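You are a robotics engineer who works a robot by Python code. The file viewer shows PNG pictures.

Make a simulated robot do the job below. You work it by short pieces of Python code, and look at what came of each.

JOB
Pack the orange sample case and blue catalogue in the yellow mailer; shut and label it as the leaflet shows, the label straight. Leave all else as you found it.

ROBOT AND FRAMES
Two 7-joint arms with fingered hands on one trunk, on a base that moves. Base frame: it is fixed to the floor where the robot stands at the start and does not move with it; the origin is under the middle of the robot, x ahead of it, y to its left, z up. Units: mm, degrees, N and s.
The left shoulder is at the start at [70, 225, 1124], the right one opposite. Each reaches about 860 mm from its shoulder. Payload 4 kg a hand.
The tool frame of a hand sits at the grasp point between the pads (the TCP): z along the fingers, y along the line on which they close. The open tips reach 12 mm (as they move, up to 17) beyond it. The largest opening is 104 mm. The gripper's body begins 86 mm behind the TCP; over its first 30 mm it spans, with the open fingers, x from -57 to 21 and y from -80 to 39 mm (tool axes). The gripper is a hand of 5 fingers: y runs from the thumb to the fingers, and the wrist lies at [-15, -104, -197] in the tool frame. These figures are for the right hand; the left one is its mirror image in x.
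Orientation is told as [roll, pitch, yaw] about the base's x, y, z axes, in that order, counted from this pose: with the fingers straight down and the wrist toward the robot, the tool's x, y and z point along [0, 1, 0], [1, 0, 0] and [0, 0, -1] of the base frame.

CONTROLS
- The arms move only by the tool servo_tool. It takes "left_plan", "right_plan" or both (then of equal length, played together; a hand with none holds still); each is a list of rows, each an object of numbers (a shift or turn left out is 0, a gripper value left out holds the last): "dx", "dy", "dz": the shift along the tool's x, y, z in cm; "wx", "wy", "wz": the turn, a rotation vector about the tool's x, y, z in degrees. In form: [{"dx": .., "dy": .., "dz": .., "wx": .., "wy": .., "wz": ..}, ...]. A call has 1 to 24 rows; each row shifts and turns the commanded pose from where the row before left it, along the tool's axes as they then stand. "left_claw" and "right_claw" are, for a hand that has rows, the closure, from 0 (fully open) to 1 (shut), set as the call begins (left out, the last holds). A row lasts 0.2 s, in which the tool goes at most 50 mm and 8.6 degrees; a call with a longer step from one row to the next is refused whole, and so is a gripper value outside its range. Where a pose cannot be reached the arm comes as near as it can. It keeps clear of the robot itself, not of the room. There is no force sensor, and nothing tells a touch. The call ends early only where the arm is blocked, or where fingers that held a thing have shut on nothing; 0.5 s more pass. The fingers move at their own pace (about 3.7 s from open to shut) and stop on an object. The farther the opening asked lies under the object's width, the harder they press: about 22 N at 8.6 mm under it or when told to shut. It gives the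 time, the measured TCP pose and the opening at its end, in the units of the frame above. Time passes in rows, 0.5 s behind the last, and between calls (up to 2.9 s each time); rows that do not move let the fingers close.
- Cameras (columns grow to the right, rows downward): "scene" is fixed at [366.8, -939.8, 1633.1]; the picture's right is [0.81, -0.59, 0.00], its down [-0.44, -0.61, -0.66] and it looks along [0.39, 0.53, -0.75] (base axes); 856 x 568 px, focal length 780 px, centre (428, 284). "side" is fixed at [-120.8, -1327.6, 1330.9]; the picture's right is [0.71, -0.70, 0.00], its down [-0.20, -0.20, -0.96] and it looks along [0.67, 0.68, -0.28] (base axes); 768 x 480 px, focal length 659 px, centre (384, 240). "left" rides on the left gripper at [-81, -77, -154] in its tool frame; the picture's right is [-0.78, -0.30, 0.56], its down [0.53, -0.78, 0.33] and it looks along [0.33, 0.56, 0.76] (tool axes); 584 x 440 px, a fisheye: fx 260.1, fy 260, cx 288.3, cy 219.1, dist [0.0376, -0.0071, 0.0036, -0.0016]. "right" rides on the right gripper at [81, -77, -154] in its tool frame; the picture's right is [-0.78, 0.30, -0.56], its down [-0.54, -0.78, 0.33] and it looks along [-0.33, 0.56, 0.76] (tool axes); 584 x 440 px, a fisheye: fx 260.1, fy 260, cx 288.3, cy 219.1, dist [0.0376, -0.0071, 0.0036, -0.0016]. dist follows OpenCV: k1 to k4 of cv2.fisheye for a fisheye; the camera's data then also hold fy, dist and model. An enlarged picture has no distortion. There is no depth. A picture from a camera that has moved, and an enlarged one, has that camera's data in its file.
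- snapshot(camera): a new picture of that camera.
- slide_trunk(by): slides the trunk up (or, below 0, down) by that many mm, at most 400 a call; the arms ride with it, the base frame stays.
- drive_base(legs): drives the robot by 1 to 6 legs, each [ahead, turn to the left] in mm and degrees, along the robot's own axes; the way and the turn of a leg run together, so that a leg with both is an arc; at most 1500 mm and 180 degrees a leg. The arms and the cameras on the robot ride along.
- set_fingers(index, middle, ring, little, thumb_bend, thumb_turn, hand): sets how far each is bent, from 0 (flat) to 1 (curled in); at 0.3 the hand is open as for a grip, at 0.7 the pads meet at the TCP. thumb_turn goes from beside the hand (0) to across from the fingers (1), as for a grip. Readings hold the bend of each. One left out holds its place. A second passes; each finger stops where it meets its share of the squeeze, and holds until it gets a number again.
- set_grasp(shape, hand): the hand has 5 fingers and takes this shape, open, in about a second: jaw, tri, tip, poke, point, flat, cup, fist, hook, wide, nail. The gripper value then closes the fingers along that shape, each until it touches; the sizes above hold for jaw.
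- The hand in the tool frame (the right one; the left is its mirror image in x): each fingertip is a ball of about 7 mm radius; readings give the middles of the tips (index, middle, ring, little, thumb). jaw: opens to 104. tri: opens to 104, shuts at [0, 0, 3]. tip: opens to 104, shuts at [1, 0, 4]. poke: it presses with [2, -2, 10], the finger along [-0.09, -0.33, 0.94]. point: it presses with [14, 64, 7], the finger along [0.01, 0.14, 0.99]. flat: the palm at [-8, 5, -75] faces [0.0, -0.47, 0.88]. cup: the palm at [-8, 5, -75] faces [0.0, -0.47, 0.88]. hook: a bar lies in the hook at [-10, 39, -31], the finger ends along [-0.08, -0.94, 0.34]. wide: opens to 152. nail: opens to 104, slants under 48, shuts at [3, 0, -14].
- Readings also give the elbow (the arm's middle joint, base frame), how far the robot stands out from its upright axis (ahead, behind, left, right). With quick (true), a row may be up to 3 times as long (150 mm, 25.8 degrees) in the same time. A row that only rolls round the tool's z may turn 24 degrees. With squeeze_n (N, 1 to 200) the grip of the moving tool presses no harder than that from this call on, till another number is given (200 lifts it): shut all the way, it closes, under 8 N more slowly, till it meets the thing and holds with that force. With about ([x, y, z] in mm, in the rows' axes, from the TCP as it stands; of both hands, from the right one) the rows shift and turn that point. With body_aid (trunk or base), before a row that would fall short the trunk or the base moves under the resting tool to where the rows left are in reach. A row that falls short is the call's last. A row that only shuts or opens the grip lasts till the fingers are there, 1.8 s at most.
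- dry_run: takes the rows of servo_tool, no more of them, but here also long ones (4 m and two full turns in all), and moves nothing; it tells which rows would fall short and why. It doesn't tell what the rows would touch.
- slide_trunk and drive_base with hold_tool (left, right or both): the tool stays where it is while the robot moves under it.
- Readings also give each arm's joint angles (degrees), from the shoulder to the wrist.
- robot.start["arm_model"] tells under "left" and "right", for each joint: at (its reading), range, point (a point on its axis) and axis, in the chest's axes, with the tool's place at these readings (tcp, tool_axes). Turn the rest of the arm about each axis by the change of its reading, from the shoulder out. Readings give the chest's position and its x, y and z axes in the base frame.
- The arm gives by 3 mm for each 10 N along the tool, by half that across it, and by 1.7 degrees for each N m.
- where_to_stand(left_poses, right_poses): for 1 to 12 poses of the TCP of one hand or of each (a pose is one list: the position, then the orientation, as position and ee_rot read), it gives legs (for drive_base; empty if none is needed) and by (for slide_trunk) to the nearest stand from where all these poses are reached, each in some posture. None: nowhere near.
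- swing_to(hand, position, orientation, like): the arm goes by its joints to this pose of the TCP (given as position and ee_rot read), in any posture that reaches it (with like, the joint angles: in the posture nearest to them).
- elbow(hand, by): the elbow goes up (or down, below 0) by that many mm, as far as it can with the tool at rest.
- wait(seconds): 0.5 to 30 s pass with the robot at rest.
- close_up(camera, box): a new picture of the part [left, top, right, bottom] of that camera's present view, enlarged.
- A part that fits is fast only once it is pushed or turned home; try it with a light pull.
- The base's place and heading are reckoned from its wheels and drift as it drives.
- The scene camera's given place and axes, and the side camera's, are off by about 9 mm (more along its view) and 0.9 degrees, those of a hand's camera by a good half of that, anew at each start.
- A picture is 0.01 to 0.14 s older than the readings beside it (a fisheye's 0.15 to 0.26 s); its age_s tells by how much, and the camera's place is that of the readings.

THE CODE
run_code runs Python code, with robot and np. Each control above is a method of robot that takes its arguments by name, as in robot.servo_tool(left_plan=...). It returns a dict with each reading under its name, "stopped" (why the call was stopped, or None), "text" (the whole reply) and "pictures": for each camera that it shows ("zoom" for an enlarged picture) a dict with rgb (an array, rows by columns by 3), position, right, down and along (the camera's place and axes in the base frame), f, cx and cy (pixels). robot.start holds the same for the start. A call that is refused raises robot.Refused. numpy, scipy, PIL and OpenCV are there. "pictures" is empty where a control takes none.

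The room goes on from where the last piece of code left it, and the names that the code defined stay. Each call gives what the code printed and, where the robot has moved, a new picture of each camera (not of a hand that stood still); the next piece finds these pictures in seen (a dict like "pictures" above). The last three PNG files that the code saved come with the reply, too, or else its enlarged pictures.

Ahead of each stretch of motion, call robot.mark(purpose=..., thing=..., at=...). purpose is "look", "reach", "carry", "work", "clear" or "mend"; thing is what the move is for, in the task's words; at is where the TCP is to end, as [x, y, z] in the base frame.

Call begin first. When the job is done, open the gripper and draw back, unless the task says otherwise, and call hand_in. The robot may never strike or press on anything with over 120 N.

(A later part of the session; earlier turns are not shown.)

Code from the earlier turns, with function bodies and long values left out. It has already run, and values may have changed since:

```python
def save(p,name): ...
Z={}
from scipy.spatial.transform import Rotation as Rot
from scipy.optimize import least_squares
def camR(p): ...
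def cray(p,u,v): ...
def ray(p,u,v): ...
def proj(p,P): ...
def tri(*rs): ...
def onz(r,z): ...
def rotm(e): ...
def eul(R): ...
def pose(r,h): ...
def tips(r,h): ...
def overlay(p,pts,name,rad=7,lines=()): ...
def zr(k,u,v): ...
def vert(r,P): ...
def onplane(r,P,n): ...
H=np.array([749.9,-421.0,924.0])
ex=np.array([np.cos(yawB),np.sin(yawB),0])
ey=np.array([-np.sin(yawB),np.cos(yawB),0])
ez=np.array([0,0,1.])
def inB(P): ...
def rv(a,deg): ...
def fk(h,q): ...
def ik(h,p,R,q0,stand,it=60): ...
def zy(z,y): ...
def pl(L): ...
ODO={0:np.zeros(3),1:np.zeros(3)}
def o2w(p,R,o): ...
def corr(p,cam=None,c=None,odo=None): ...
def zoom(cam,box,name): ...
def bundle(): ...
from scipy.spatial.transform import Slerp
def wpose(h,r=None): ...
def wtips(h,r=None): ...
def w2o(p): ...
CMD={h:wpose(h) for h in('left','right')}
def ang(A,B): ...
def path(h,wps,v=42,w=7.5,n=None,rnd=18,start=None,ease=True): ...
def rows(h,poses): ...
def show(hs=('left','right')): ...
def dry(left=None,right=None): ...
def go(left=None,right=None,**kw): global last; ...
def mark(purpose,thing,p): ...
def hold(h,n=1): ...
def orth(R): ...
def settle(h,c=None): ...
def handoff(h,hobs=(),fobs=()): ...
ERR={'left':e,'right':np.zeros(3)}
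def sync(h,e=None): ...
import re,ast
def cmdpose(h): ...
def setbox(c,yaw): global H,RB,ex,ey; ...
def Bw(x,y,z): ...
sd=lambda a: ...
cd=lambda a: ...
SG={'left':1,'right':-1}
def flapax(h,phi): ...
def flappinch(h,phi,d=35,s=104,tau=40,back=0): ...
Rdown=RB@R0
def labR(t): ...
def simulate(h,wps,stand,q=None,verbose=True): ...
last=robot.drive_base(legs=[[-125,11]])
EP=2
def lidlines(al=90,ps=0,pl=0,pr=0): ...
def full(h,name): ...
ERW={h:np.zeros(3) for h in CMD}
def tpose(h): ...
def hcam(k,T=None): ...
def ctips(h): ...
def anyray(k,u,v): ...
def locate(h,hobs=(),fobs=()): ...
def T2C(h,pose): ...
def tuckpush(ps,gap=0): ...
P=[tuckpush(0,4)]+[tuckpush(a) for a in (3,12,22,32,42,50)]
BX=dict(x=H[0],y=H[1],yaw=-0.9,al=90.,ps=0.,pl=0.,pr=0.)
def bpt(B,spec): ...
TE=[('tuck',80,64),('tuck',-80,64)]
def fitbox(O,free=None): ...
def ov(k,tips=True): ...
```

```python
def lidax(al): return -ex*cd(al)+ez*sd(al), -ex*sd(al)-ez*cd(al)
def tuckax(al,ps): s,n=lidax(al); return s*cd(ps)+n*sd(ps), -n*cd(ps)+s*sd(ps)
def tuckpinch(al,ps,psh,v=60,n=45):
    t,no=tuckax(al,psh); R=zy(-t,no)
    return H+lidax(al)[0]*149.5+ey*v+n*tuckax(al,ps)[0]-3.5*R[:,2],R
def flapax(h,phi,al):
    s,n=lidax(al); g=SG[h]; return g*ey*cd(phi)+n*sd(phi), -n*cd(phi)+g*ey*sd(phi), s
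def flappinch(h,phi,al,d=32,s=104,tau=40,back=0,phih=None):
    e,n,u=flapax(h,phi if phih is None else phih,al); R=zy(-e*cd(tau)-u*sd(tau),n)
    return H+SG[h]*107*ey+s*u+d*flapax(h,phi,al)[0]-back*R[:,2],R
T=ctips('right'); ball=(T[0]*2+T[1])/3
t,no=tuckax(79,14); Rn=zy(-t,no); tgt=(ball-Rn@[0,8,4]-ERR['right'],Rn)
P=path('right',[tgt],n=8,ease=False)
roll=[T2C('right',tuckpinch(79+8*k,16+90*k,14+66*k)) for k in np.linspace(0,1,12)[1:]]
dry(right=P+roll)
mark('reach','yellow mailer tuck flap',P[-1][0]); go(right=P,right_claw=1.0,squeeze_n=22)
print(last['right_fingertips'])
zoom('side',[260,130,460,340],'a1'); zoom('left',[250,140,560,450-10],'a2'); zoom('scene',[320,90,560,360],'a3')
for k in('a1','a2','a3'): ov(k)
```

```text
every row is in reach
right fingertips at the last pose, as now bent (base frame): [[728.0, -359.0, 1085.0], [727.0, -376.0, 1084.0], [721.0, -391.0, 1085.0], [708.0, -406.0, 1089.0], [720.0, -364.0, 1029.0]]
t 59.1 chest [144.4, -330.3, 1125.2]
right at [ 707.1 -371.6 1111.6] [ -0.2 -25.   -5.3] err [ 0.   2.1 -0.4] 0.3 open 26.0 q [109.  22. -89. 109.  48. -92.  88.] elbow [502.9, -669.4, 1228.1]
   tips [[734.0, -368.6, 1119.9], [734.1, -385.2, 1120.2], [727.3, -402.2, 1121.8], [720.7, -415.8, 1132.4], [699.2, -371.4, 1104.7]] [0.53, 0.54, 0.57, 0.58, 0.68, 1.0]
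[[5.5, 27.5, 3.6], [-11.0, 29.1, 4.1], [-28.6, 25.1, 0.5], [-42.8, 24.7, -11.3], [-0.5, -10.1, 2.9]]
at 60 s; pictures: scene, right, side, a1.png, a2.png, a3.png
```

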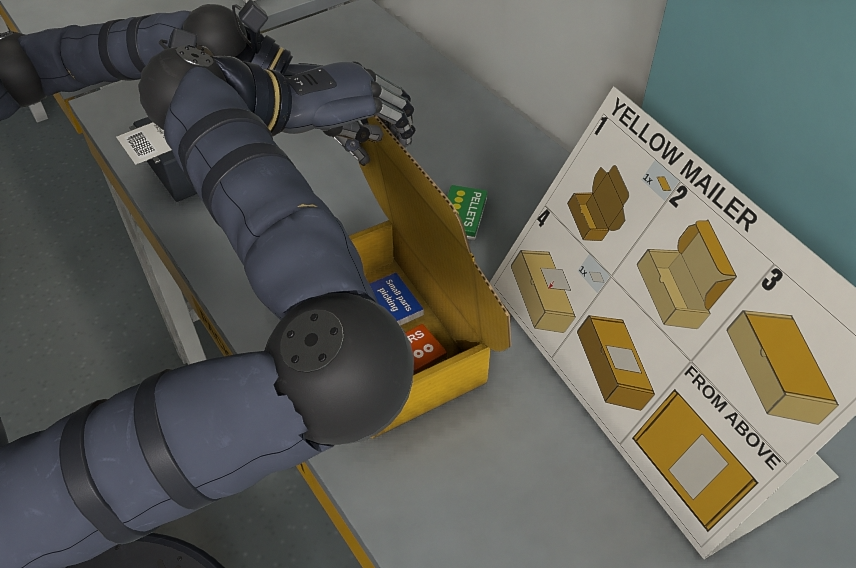

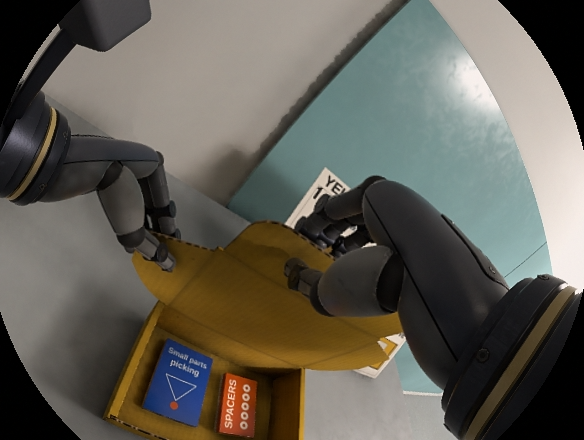

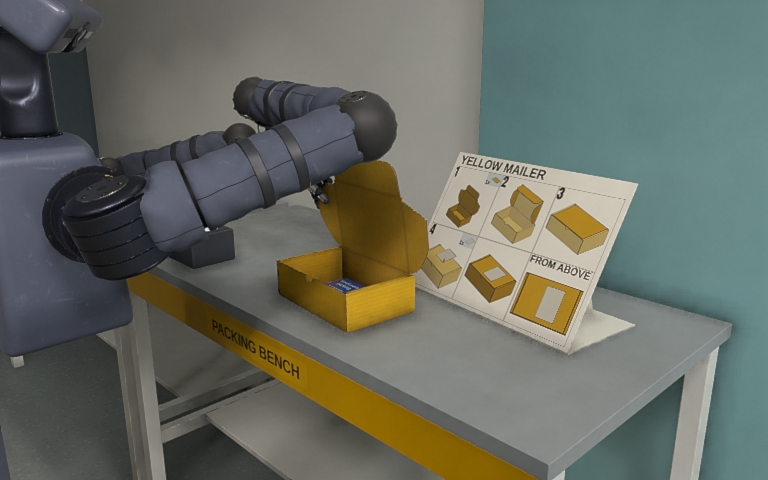

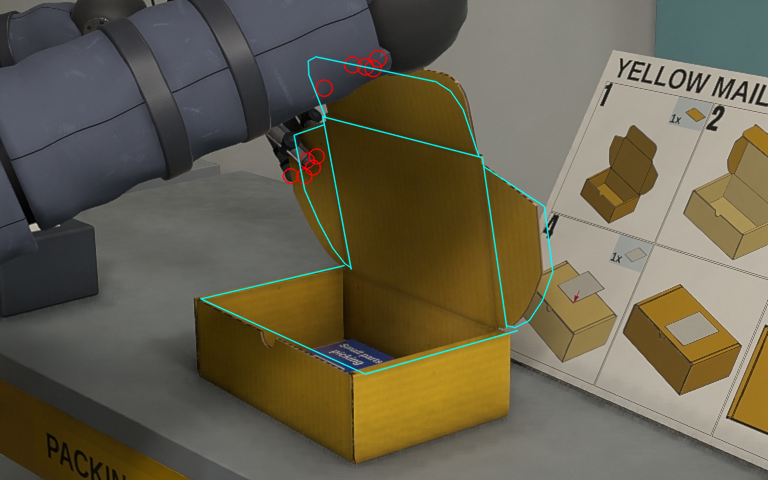

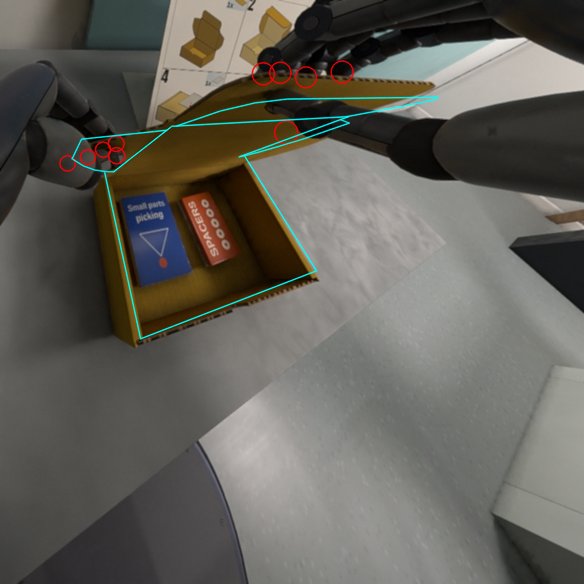

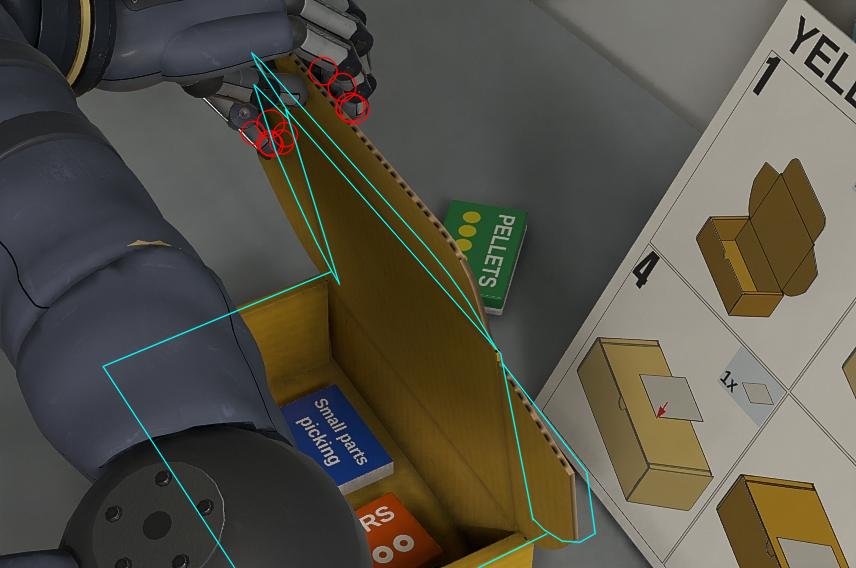

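```python
def nowtips(h):
    acc=[]
    for row in ({'dx':0},{'dx':.033,'dy':.033,'dz':.033},{'dx':-.033,'dy':-.033,'dz':-.033}):
        t=robot.dry_run(**{h+'_plan':[row]})['text']
        acc.append(ast.literal_eval(re.search(h+r' fingertips[^:]*: (\[\[.*?\]\])',t).group(1)))
    W=np.array([o2w(p,np.eye(3),ODO[EP])[0] for p in np.mean(acc,0)]); T=(W-CMD[h][0])@CMD[h][1]
    print(h,'tips now',T.round(1).tolist()); last[h+'_fingertips']=T.tolist()
nowtips('right'); nowtips('left')
zoom('right',[220,170,380,330],'a4'); zoom('left',[400,130,560,290],'a5'); zoom('scene',[310,60,440,180],'a6')
full('right','fr')
fitbox([('FL','a1',195,299),('FR','a1',353,374),('BR','a1',510,332),('FRb','a1',356,462),('TR','a1',479,154),('RC','a1',538,204),('TR','a3',500,352),('RC','a3',571,470),('BL','a3',325,276),(TE,'a3',420,205),(TE,'a3',360,128),(TE,'a1',410,69),(TE,'a2',400,82)])
print(inB(ctips('left')),inB(ctips('right')))
```

```text
right tips now [[5.8, 21.7, 3.1], [-11.2, 22.9, 2.9], [-28.0, 22.7, -0.1], [-42.1, 24.6, -12.8], [1.8, 10.0, -4.2]]
left tips now [[-2.6, 1.0, 2.9], [12.6, 2.9, 3.9], [28.6, 4.1, 0.4], [43.4, 1.2, -12.0], [1.5, -10.0, 2.6]]
{'x': 750.3, 'y': -435.7, 'yaw': -6.7, 'al': 82.1, 'ps': 5.8, 'pl': -4.8, 'pr': -0.4} [0.8 0.7 1.  0.6 1.4 1.7 1.6 2.7 2.1 0.6 1.9 1.6 0.5]
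[[-12.1 134.7 104.2]
 [-11.2 143.8  91.8]
 [-11.3 156.9  81.8]
 [-16.1 175.5  78.5]
 [-23.4 136.4 101.2]] [[-26.3  64.3 195.9]
 [-25.2  47.3 196.5]
 [-26.4  30.4 199.1]
 [-30.   16.2 211.3]
 [-40.   60.1 197.5]]
at 60 s; pictures: scene, side, a4.png, a5.png, a6.png
```

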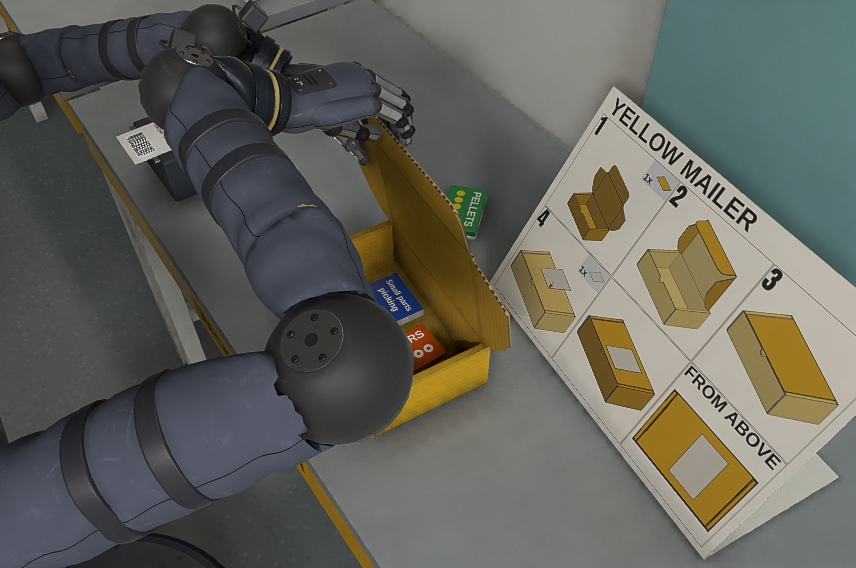

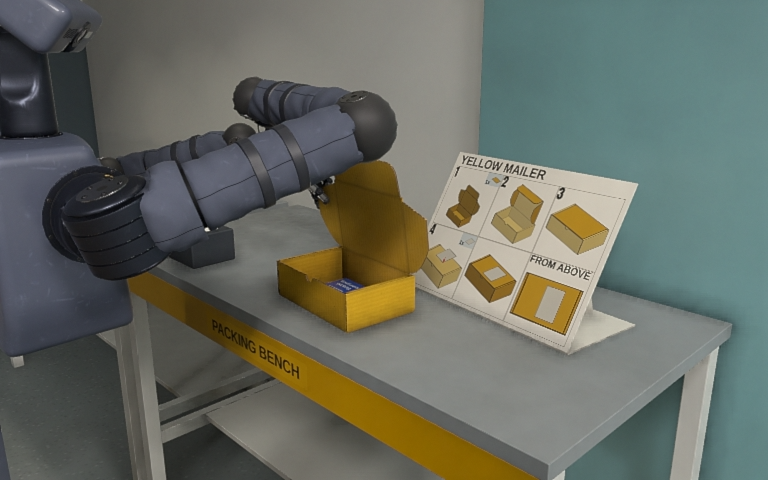

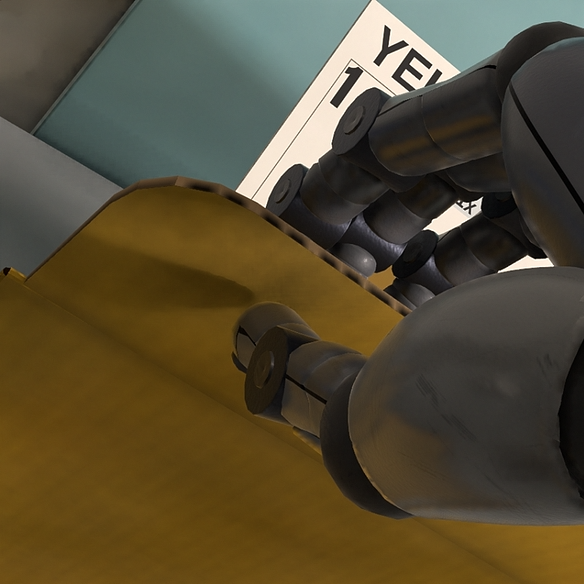

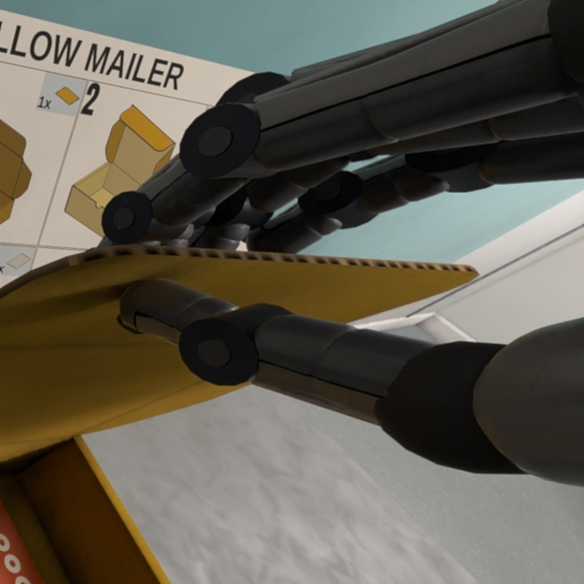

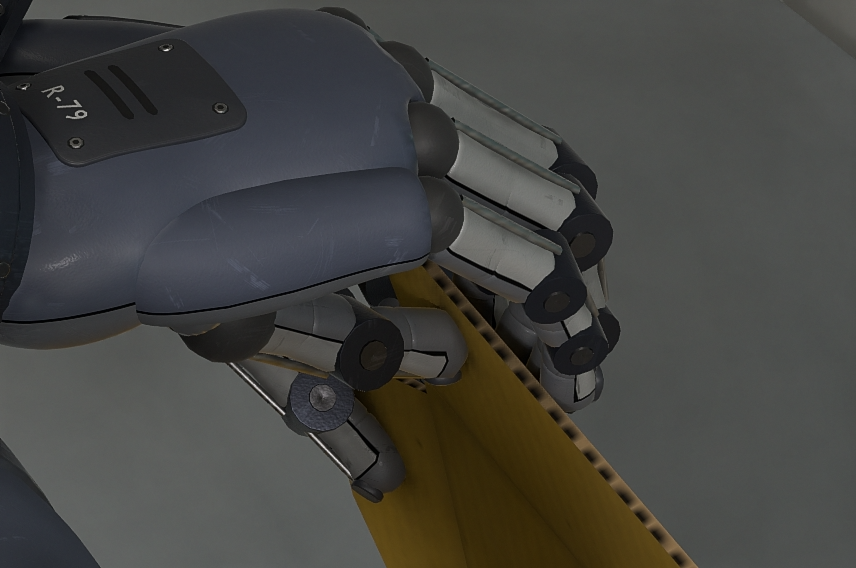

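```python
gR=np.array([0,16,-0.5])
def tuckpinch(al,ps,psh,v=60,n=50):
    t,no=tuckax(al,psh); R=zy(-t,no)
    return H+lidax(al)[0]*149.5+ey*v+n*tuckax(al,ps)[0]-R@gR,R
def about(pose,c,axis,deg): Q=rv(axis,deg); return (c+Q@(pose[0]-c),Q@pose[1])
p0_,R0_=tpose('right'); m0=tuckpinch(82.1,5.8,17.1); off=p0_-m0[0]; print(off,ang(R0_,m0[1]))
ks=[.06,.18,.34,.5,.66,.8,.93,1]
PR=[T2C('right',(lambda q:(q[0]+off*(1-k),q[1]))(tuckpinch(82.1+4*k,5.8+54*k,17.1+45*k))) for k in ks]
PL=[about(CMD['left'],H,ey,4*k) for k in ks]
dry(left=PL,right=PR)
mark('work','yellow mailer tuck flap',PR[-1][0]); go(left=PL,right=PR)
print(last['right_fingertips'],last['left_fingertips'])
BX.update(al=86.1,ps=60)
zoom('side',[260,130,460,340],'a1'); zoom('left',[220,120,520,420],'a2'); zoom('scene',[320,90,560,440],'a3')
for k in('a1','a2','a3'): ov(k)
```

```text
[-0.7 -1.7  0. ] 0.8715307034323632
every row is in reach
left fingertips at the last pose, as now bent (base frame): [[775.0, -295.0, 1028.0], [777.0, -286.0, 1016.0], [777.0, -273.0, 1006.0], [774.0, -254.0, 1003.0], [764.0, -292.0, 1026.0]]
right fingertips at the last pose, as now bent (base frame): [[721.0, -356.0, 1098.0], [720.0, -373.0, 1099.0], [715.0, -390.0, 1100.0], [703.0, -403.0, 1107.0], [710.0, -359.0, 1090.0]]
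t 62.4 chest [145.0, -330.3, 1123.0]
left at [ 757.4 -301.7 1026.2] [-49.6   3.7  -1. ] err [-1.3 -1.  -2.1] 0.3 open 0.0 q [ 74.  40. -63.  95.  75. -51.  70.] elbow [479.7, 86.5, 1057.4]
   tips [[759.2, -308.3, 1029.3], [760.3, -298.6, 1015.7], [761.5, -283.4, 1004.4], [757.9, -265.4, 1001.2], [747.9, -303.2, 1024.2]] [0.71, 0.71, 0.7, 0.72, 0.68, 1.0]
right at [ 691.3 -371.  1083.1] [ -0.5 -66.2  -6.1] err [-2.2 -0.6  4.1] 0.3 open 13.9 q [ 106.   14. -116.  122.   -2. -112.  113.] elbow [524.7, -627.8, 1204.3]
   tips [[704.4, -365.9, 1101.3], [701.5, -383.4, 1101.7], [697.6, -398.9, 1103.5], [685.0, -412.2, 1109.2], [693.1, -368.7, 1094.2]] [0.59, 0.59, 0.59, 0.6, 0.74, 1.0]
[[6.5, 21.7, 4.0], [-11.2, 21.6, 3.1], [-27.1, 22.4, 0.4], [-41.8, 23.1, -11.9], [2.4, 10.8, -3.1]] [[-6.7, 1.7, 2.9], [9.8, 3.5, 4.3], [28.3, 5.2, 0.0], [42.5, 1.5, -11.5], [0.9, -9.4, 3.0]]
at 62 s; pictures: scene, right, left, side, a1.png, a2.png, a3.png
```

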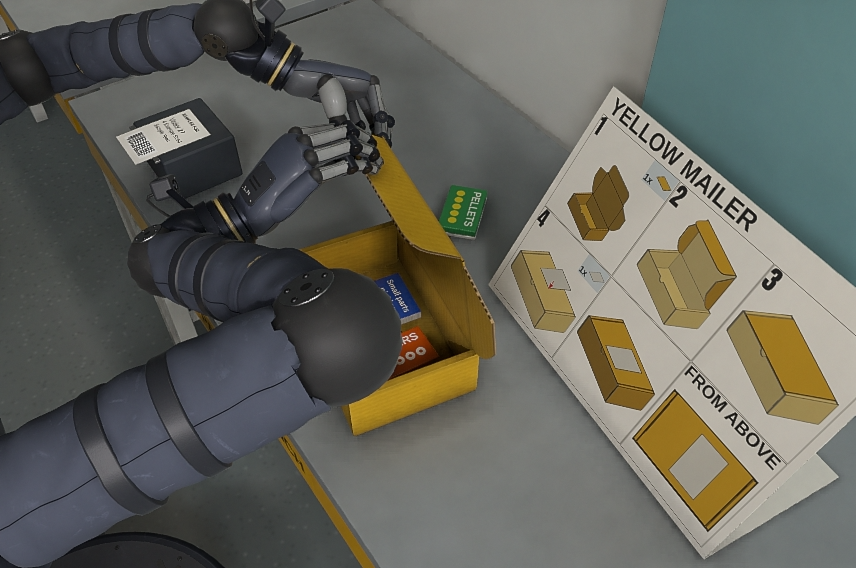

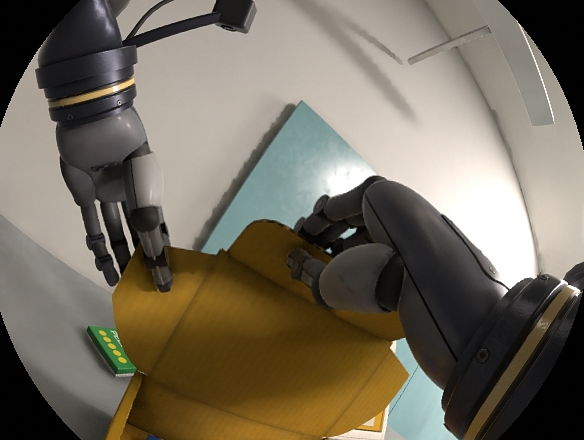

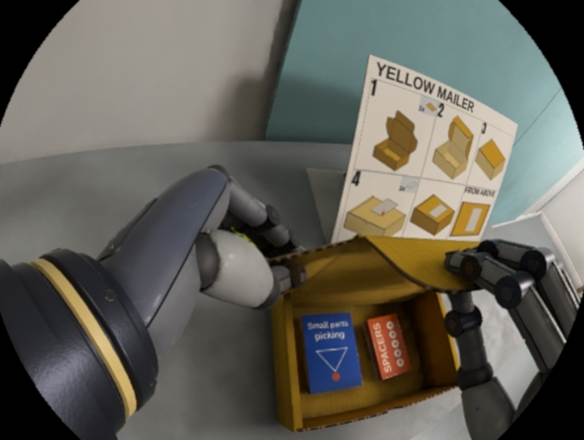

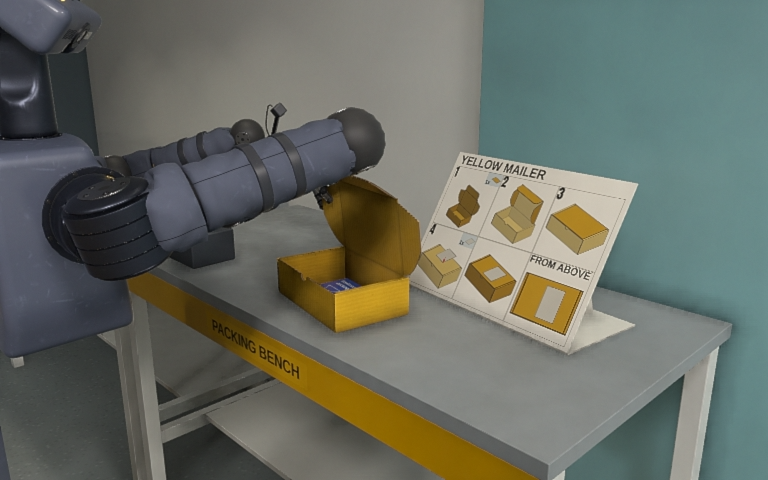

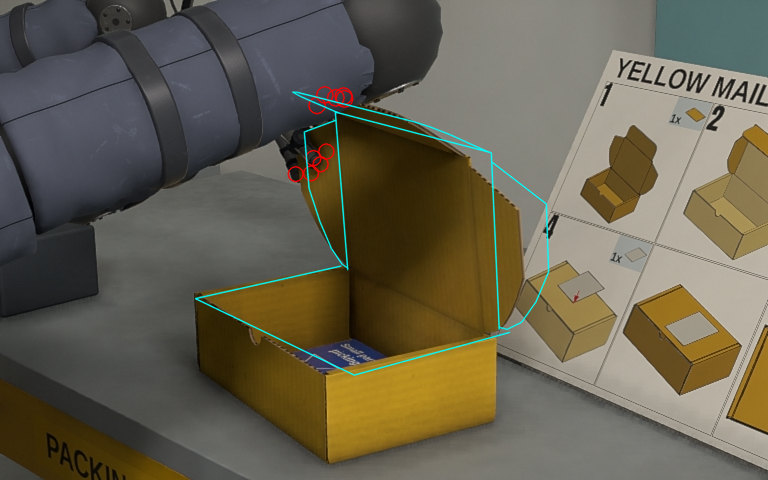

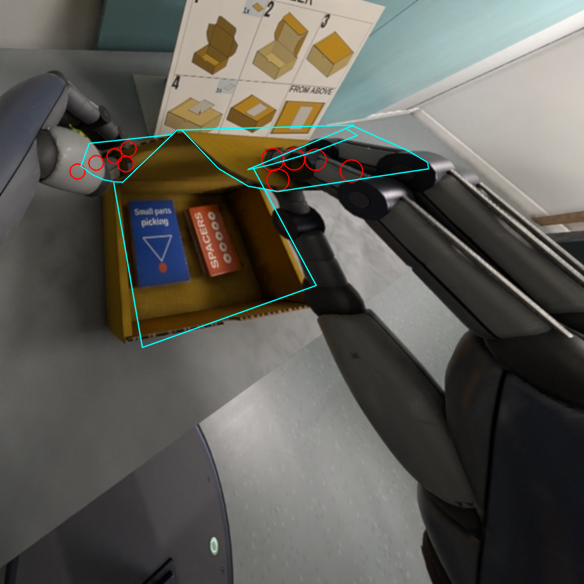

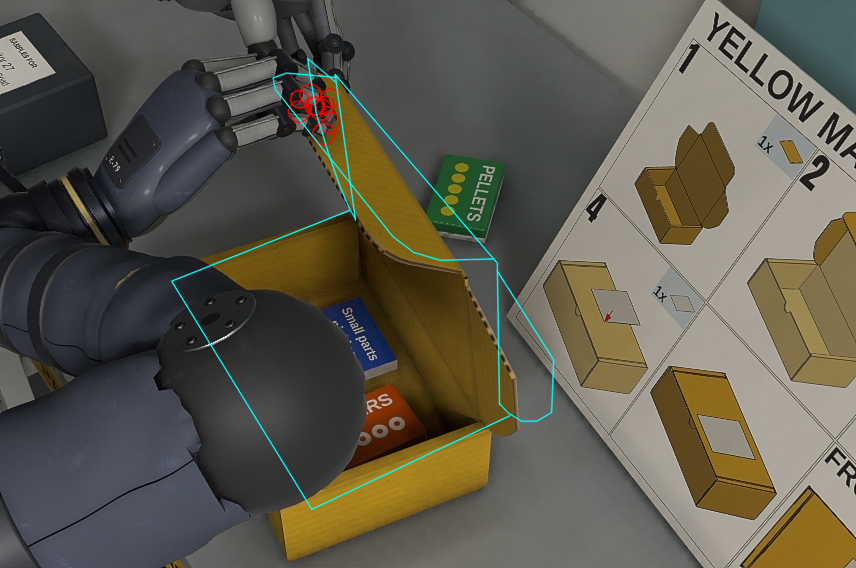

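```python
full('right','fr'); full('left','fl')
fitbox([('FL','a1',196,294),('FR','a1',327,375),('BR','a1',497,337),('FRb','a1',329,463),('TR','a1',469,156),('RC','a1',516,208),('TR','a3',465,273),('RC','a3',514,377),('BL','a3',357,214),('BR','a3',490,431),('FRb','a3',289,560),(TE,'a3',365,230),(TE,'a3',325,168),('TL','a2',181,131),('TL','fr',221,251),('LC','fr',137,245),(TE,'fr',280,224)])
print(inB(ctips('left')),inB(ctips('right')))
t,no=tuckax(BX['al'],BX['ps']); c=H+lidax(BX['al'])[0]*149.5
print('right on tuck',(ctips('right')-c)@np.c_[t,ey,no])
e,n,u=flapax('left',BX['pl'],BX['al']); print('left on flap',(ctips('left')-H-107*ey)@np.c_[e,u,n])
ov('a3'); zoom('right',[90,170,400,440],'a4'); ov('a4')
```

```text
{'x': 744.8, 'y': -438.0, 'yaw': -12.2, 'al': 83.7, 'ps': 52.0, 'pl': 25.7, 'pr': 1.8} [0.7 0.2 1.5 0.2 0.9 2.4 2.4 1.5 3.1 2.4 1.1 1.5 0.4 1.2 5.2 1.8 2. ]
[[-11.4 134.6 107.9]
 [-12.5 144.2  94.3]
 [-14.6 159.3  82.9]
 [-21.9 176.2  79.8]
 [-23.6 137.1 102.8]] [[-49.9  64.7 174.8]
 [-49.1  47.  175. ]
 [-49.9  31.  176.7]
 [-59.5  15.3 182.2]
 [-60.3  59.7 167.6]]
right on tuck [[42.2 64.7  4.8]
 [41.6 47.   5.3]
 [43.1 31.   6.4]
 [54.2 15.3  6. ]
 [47.3 59.7 -6.8]]
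left on flap [[ 24.6 108.5  12.5]
 [ 34.3  95.1  14.3]
 [ 49.4  84.   17.9]
 [ 67.9  81.7  18.3]
 [ 32.3 104.8   2.1]]
at 62 s; pictures: a3.png, a4.png
```

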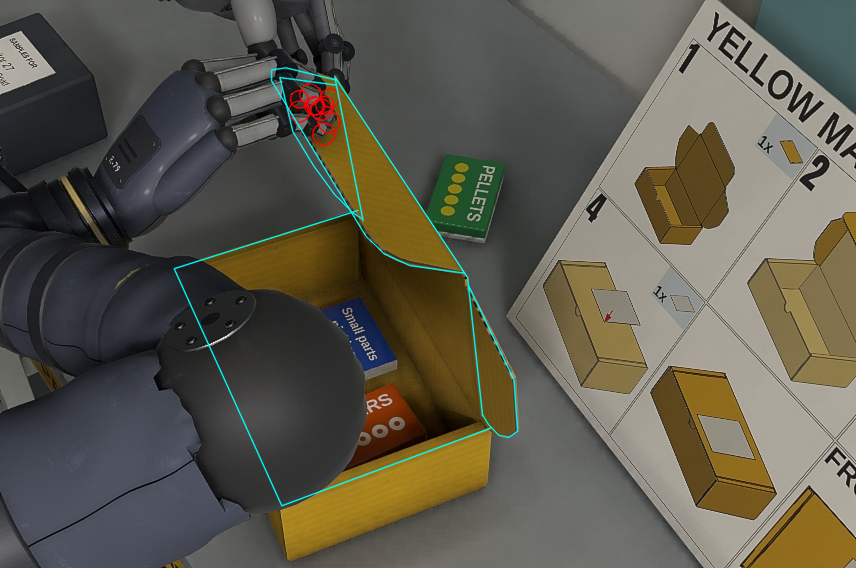

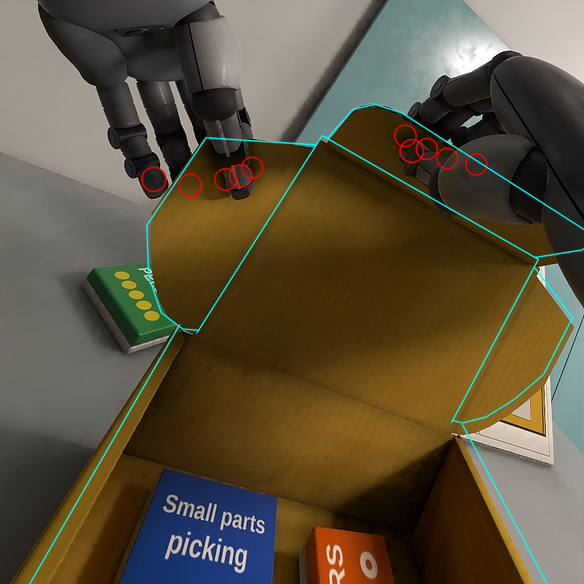

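```python
BX['pl']=12.; B0=dict(BX); H0=H.copy(); pivot=ctips('left')[[0,4]].mean(0)
def withbox(dyaw,f):
    Q=rv([0,0,1],dyaw); setbox(pivot+Q@(H0-pivot),B0['yaw']+dyaw); out=f(); setbox(H0,B0['yaw']); return out
p0_,R0_=tpose('right'); pin0=p0_+R0_@gR
def pinpt(al,ps,n=45,v=60): return H+lidax(al)[0]*149.5+ey*v+n*tuckax(al,ps)[0]
off=pin0-pinpt(83.7,52); print(off)
PR=[]
for k in (.1,.3,.55,.8,.94,1):
    R=rotm([0,-66-15*k,-6.3+1.5*k]); pin=withbox(7*k,lambda:pinpt(83.7+1.5*k,52+24*k))+off
    PR.append((pin-R@gR-ERR['right'],R))
dry(right=PR)
```

```text
[-1.4 -2.  -0.9]
every row is in reach
right fingertips at the last pose, as now bent (base frame): [[727.0, -362.0, 1083.0], [725.0, -379.0, 1083.0], [720.0, -395.0, 1084.0], [708.0, -409.0, 1087.0], [718.0, -365.0, 1073.0]]
at 62 s; pictures: scene, side
```

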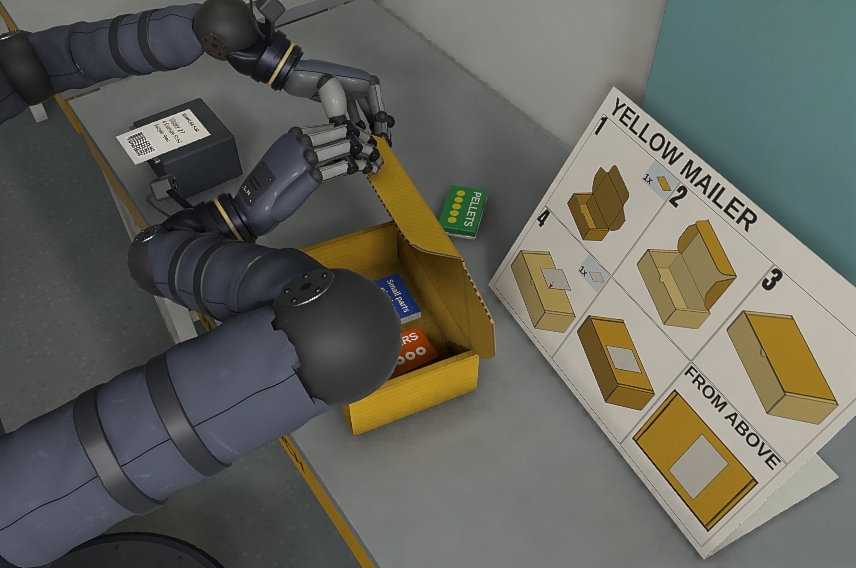

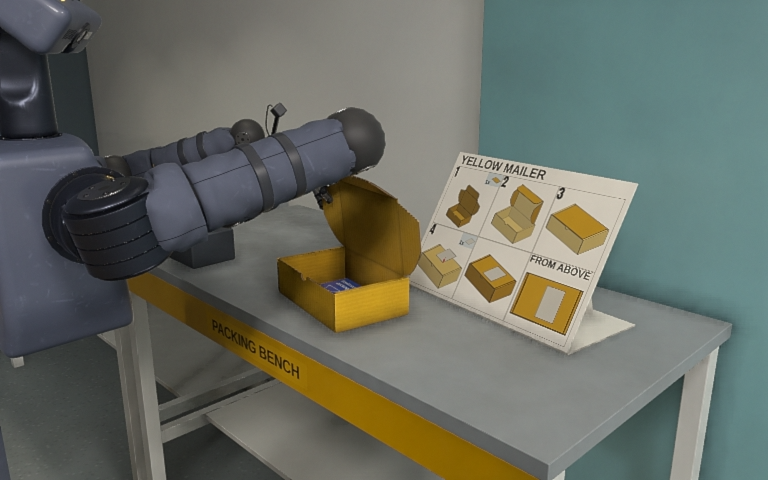

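```python
mark('work','yellow mailer tuck flap',PR[-1][0]); go(right=PR)
print(last['right_fingertips'],last['left_fingertips'])
Hn=withbox(7,lambda:H.copy()); BX.update(x=Hn[0],y=Hn[1],yaw=-5.2,al=85.2,ps=76,pl=5); setbox(Hn,-5.2)
def look3():
    zoom('side',[260,130,460,340],'a1'); zoom('left',[220,120,520,420],'a2'); zoom('scene',[320,90,560,440],'a3')
    for k in('a1','a2','a3'): ov(k)
look3()
```

```text
t 63.9 chest [144.4, -330.0, 1124.2]
right at [ 702.  -375.6 1066.5] [ -1.7 -81.5  -2.8] err [-1.7  1.1  4.6] 0.7 open 14.0 q [  97.   15. -122.  115.  -28. -115.  112.] elbow [530.1, -634.6, 1150.5]
   tips [[709.7, -369.6, 1087.3], [707.7, -386.6, 1088.4], [703.6, -402.8, 1088.7], [690.5, -416.5, 1091.3], [701.1, -374.2, 1076.3]] [0.59, 0.59, 0.59, 0.6, 0.74, 1.0]
[[6.5, 21.7, 4.0], [-10.6, 22.6, 3.2], [-27.1, 22.4, 0.4], [-41.8, 23.1, -11.9], [1.3, 9.5, -2.5]] [[-6.6, 3.5, 4.1], [11.2, 3.5, 3.8], [26.4, 3.7, -1.0], [42.5, 1.5, -11.5], [-0.9, -9.6, 1.6]]
at 64 s; pictures: scene, right, side, a1.png, a2.png, a3.png
```

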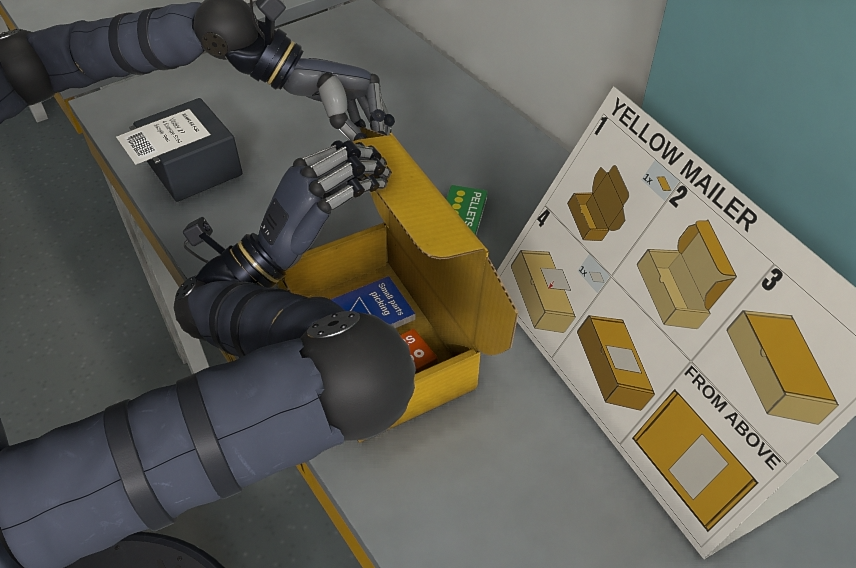

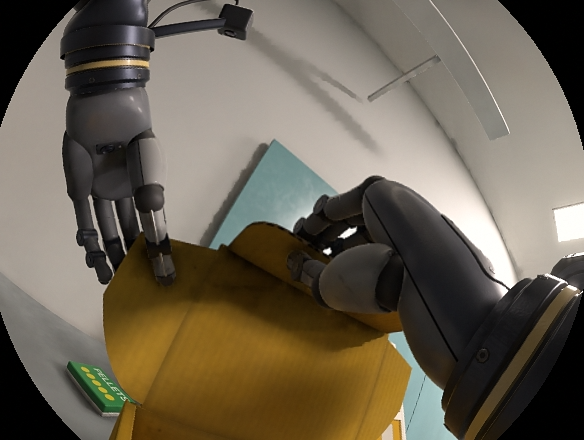

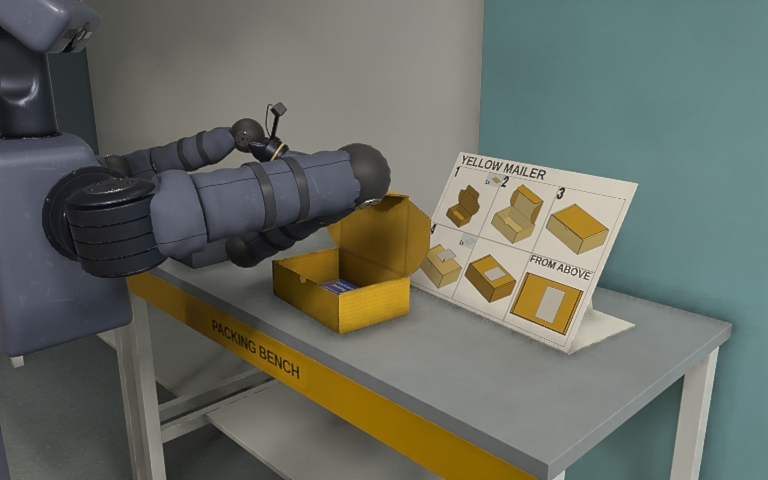

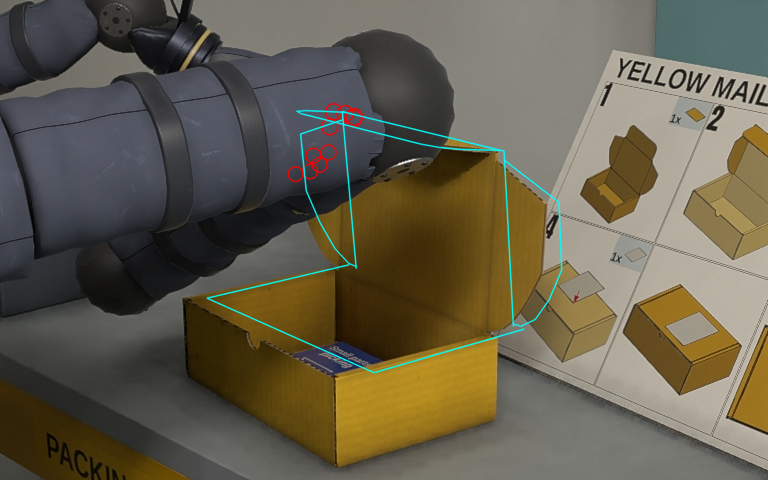

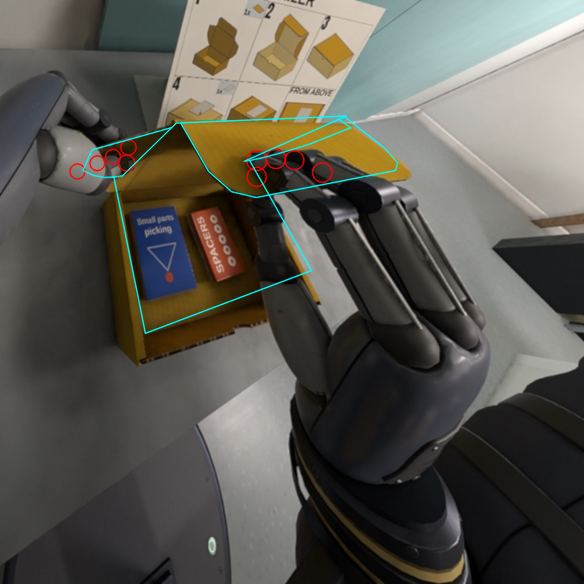

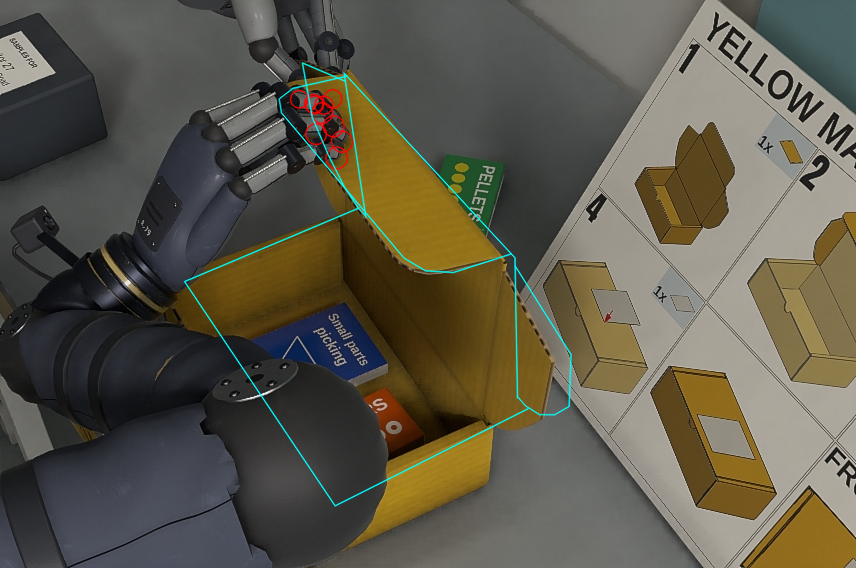

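```python
fitbox([('FL','a1',183,297),('FR','a1',335,377),('BR','a1',498,336),('FRb','a1',337,467),('TR','a1',499,152),('RC','a1',545,204),('TR','a3',505,260),('RC','a3',551,360),('BL','a3',336,217),('BR','a3',492,427),(TE,'a3',360,208),(TE,'a3',388,246),('TL','a2',180,122),('TL','a3',349,72),(TE,'a2',400,182),(TE,'a2',250,198)],free=['x','y','yaw','al','ps','pr'])
def ontuck():
    t,no=tuckax(BX['al'],BX['ps']); c=H+lidax(BX['al'])[0]*149.5; return (ctips('right')-c)@np.c_[t,ey,no]
A=ontuck(); print(A); b0=A[:2].mean(0)
def ballpose(ps,R,n,tipy):
    t,no=tuckax(BX['al'],ps); c=H+lidax(BX['al'])[0]*149.5
    return (c+n*t+b0[1]*ey+b0[2]*no-R@[-2,tipy,3.6]-ERR['right'],R)
sl=Slerp([0,1],Rot.from_matrix([CMD['right'][1],rotm([0,-70,-5])]))
ps0=BX['ps']
PR=[ballpose(ps0+(109-ps0)*k,sl(k).as_matrix(),b0[0]-5*k,ty) for k,ty in zip((0,0,.05,.15,.32,.5,.68,.84,.95,1),(22,24,26,27,27.5,27.5,27.5,27.5,27.5,27.5))]
print(PR[0][0]-CMD['right'][0],PR[-1][0]-CMD['right'][0])
if 'every row' in dry(right=PR):
    mark('work','yellow mailer tuck flap',PR[-1][0]); go(right=PR,right_claw=0.62); nowtips('right')
    BX['ps']=109; look3()
```

```text
{'x': 736.8, 'y': -436.3, 'yaw': -7.7, 'al': 93.5, 'ps': 82.2, 'pl': 5.0, 'pr': 1.2} [3.  1.8 1.7 1.1 2.1 0.4 1.3 2.1 1.1 0.4 1.7 1.4 2.8 1.8 3.9 1.4]
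[[41.6 63.1  3. ]
 [41.7 46.   3.9]
 [43.8 29.4  3.6]
 [55.4 14.1  3.8]
 [47.3 57.6 -9.5]]
[-0.1 -0.2  0.2] [ -2.   -0.2 -21.3]
every row is in reach
right fingertips at the last pose, as now bent (base frame): [[729.0, -362.0, 1060.0], [727.0, -378.0, 1060.0], [723.0, -395.0, 1061.0], [710.0, -409.0, 1066.0], [719.0, -366.0, 1051.0]]
t 67.0 chest [144.5, -329.9, 1123.9]
right at [ 701.2 -377.  1044.4] [  0.4 -70.4  -5.2] err [-0.5 -0.1  3.7] 0.5 open 41.9 q [  85.   21. -106.  118.  -28. -106.  100.] elbow [523.4, -665.0, 1090.4]
   tips [[716.8, -372.4, 1070.9], [713.2, -388.7, 1071.4], [708.7, -404.4, 1071.7], [695.3, -420.5, 1076.6], [695.1, -376.9, 1016.8]] [0.52, 0.53, 0.55, 0.55, 0.54, 1.0]
right tips now [[5.6, 29.8, 4.9], [-11.2, 29.0, 3.8], [-27.0, 28.0, -0.1], [-43.0, 29.9, -13.2], [-0.3, -28.0, 2.9]]
at 67 s; pictures: scene, right, side, a1.png, a2.png, a3.png
```

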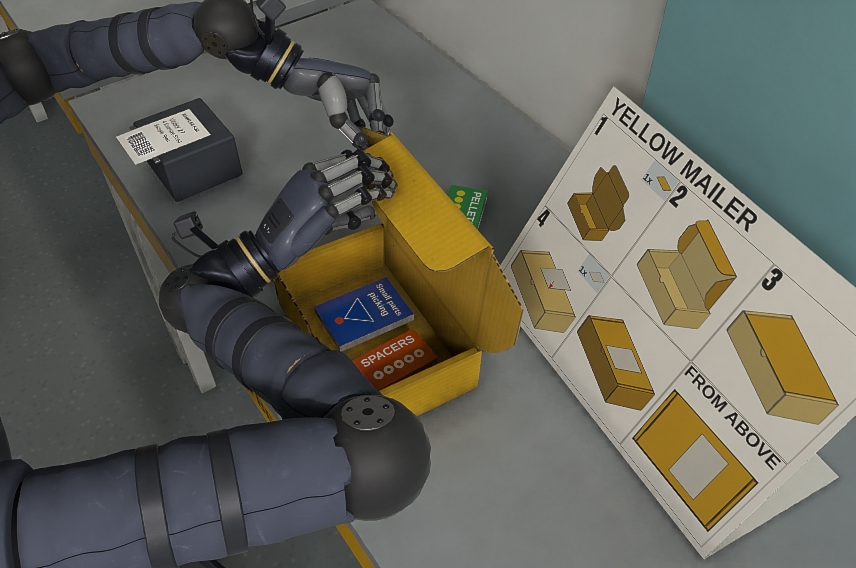

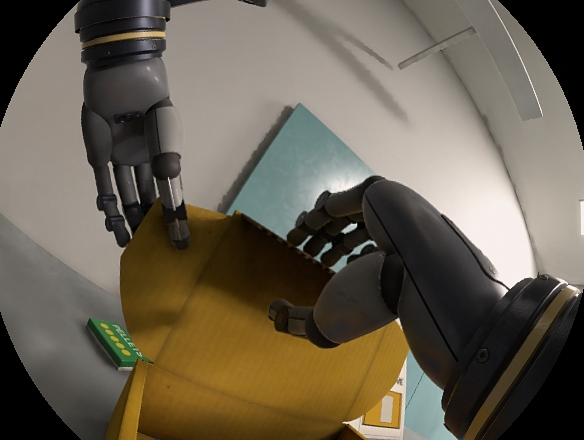

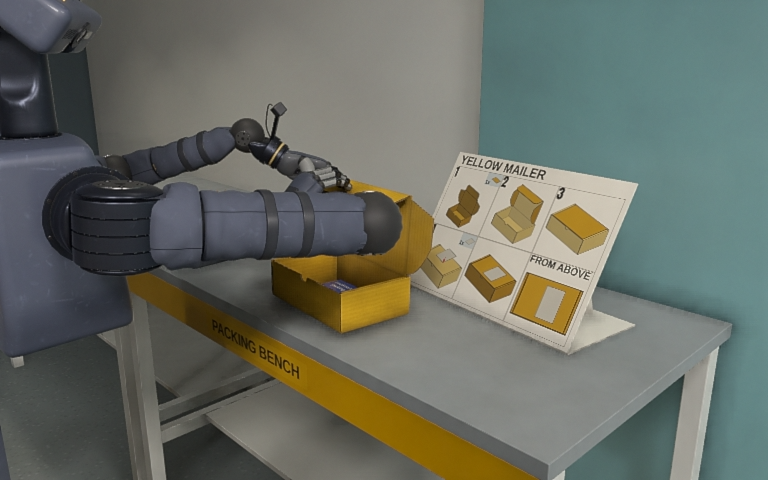

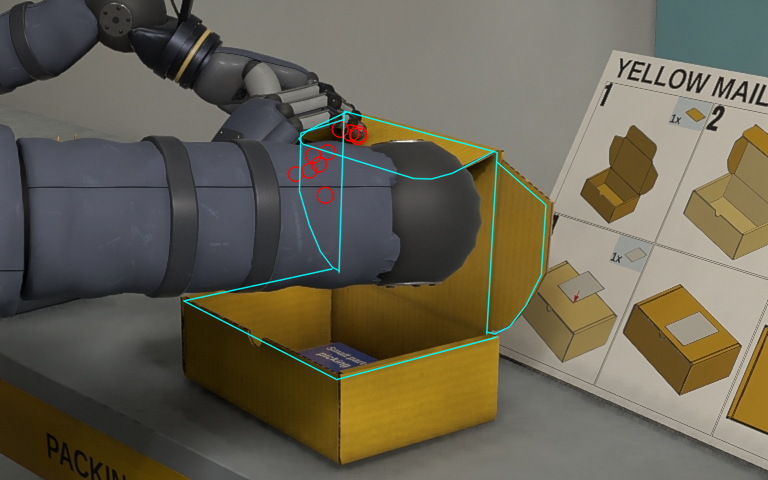

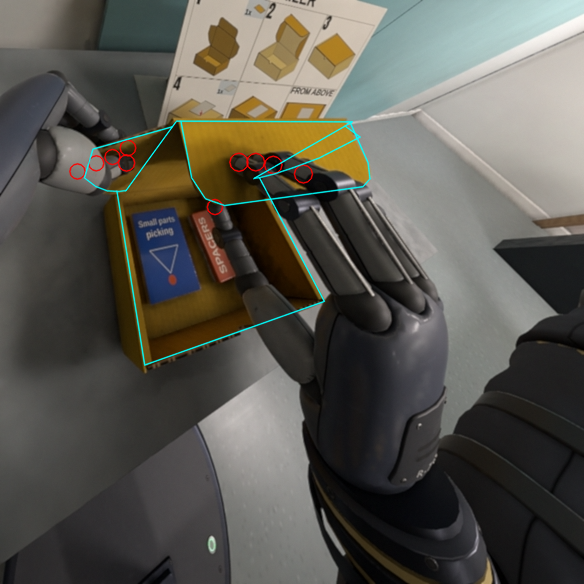

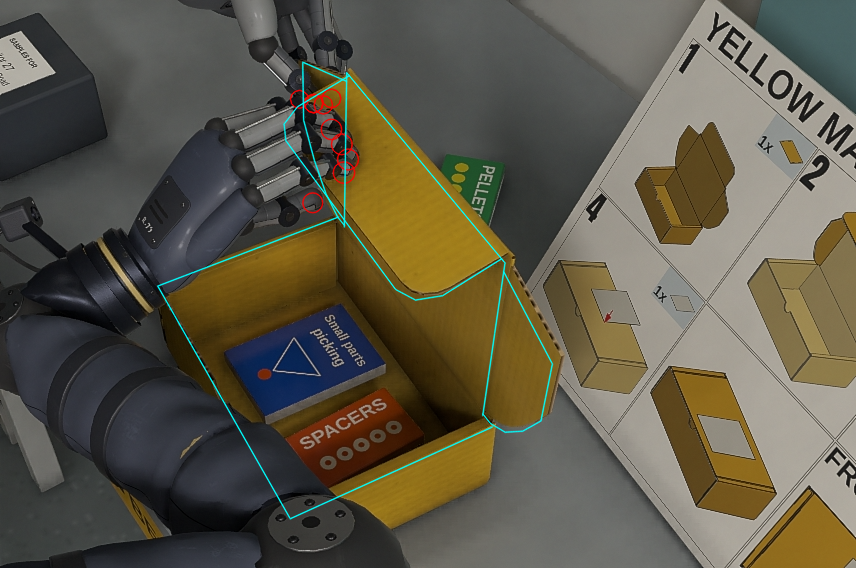

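```python
fitbox([('FL','a1',181,298),('FR','a1',338,374),('BR','a1',500,335),('FRb','a1',341,464),('TR','a1',503,152),('RC','a1',552,203),('TR','a3',513,256),('RC','a3',560,355),('BL','a3',333,218),('BR','a3',495,424),(TE,'a3',370,256),(TE,'a3',390,281),('TL','a2',178,122),('TL','a3',349,72),(TE,'a2',360,189),(TE,'a2',250,203)],free=['x','y','yaw','al','ps','pr'])
p,R=CMD['right']; R2=rotm([0,-62,-5])
PR=path('right',[(p+[-14,0,30],R2)],v=12)
mark('clear','yellow mailer tuck flap',PR[-1][0]); go(right=PR)
BX['ps']=75; look3()
```

```text
{'x': 737.2, 'y': -435.8, 'yaw': -6.9, 'al': 93.8, 'ps': 107.8, 'pl': 5.0, 'pr': -2.6} [3.2 4.1 2.2 2.8 3.8 0.  4.4 2.1 2.  1.1 2.1 1.7 1.6 2.7 3.8 0.9]
t 68.5 chest [144.8, -330.8, 1123.7]
right at [ 687.6 -376.7 1070.9] [  0.3 -62.   -5.2] err [-0.1  0.3  0.2] 0.2 open 41.6 q [  87.   22.  -98.  124.  -15. -107.   93.] elbow [519.0, -668.9, 1104.8]
   tips [[706.9, -372.4, 1094.9], [703.4, -388.7, 1095.7], [698.9, -404.4, 1096.4], [686.3, -420.6, 1103.1], [677.6, -376.2, 1044.5]] [0.52, 0.53, 0.54, 0.55, 0.54, 1.0]
at 68 s; pictures: scene, right, side, a1.png, a2.png, a3.png
```

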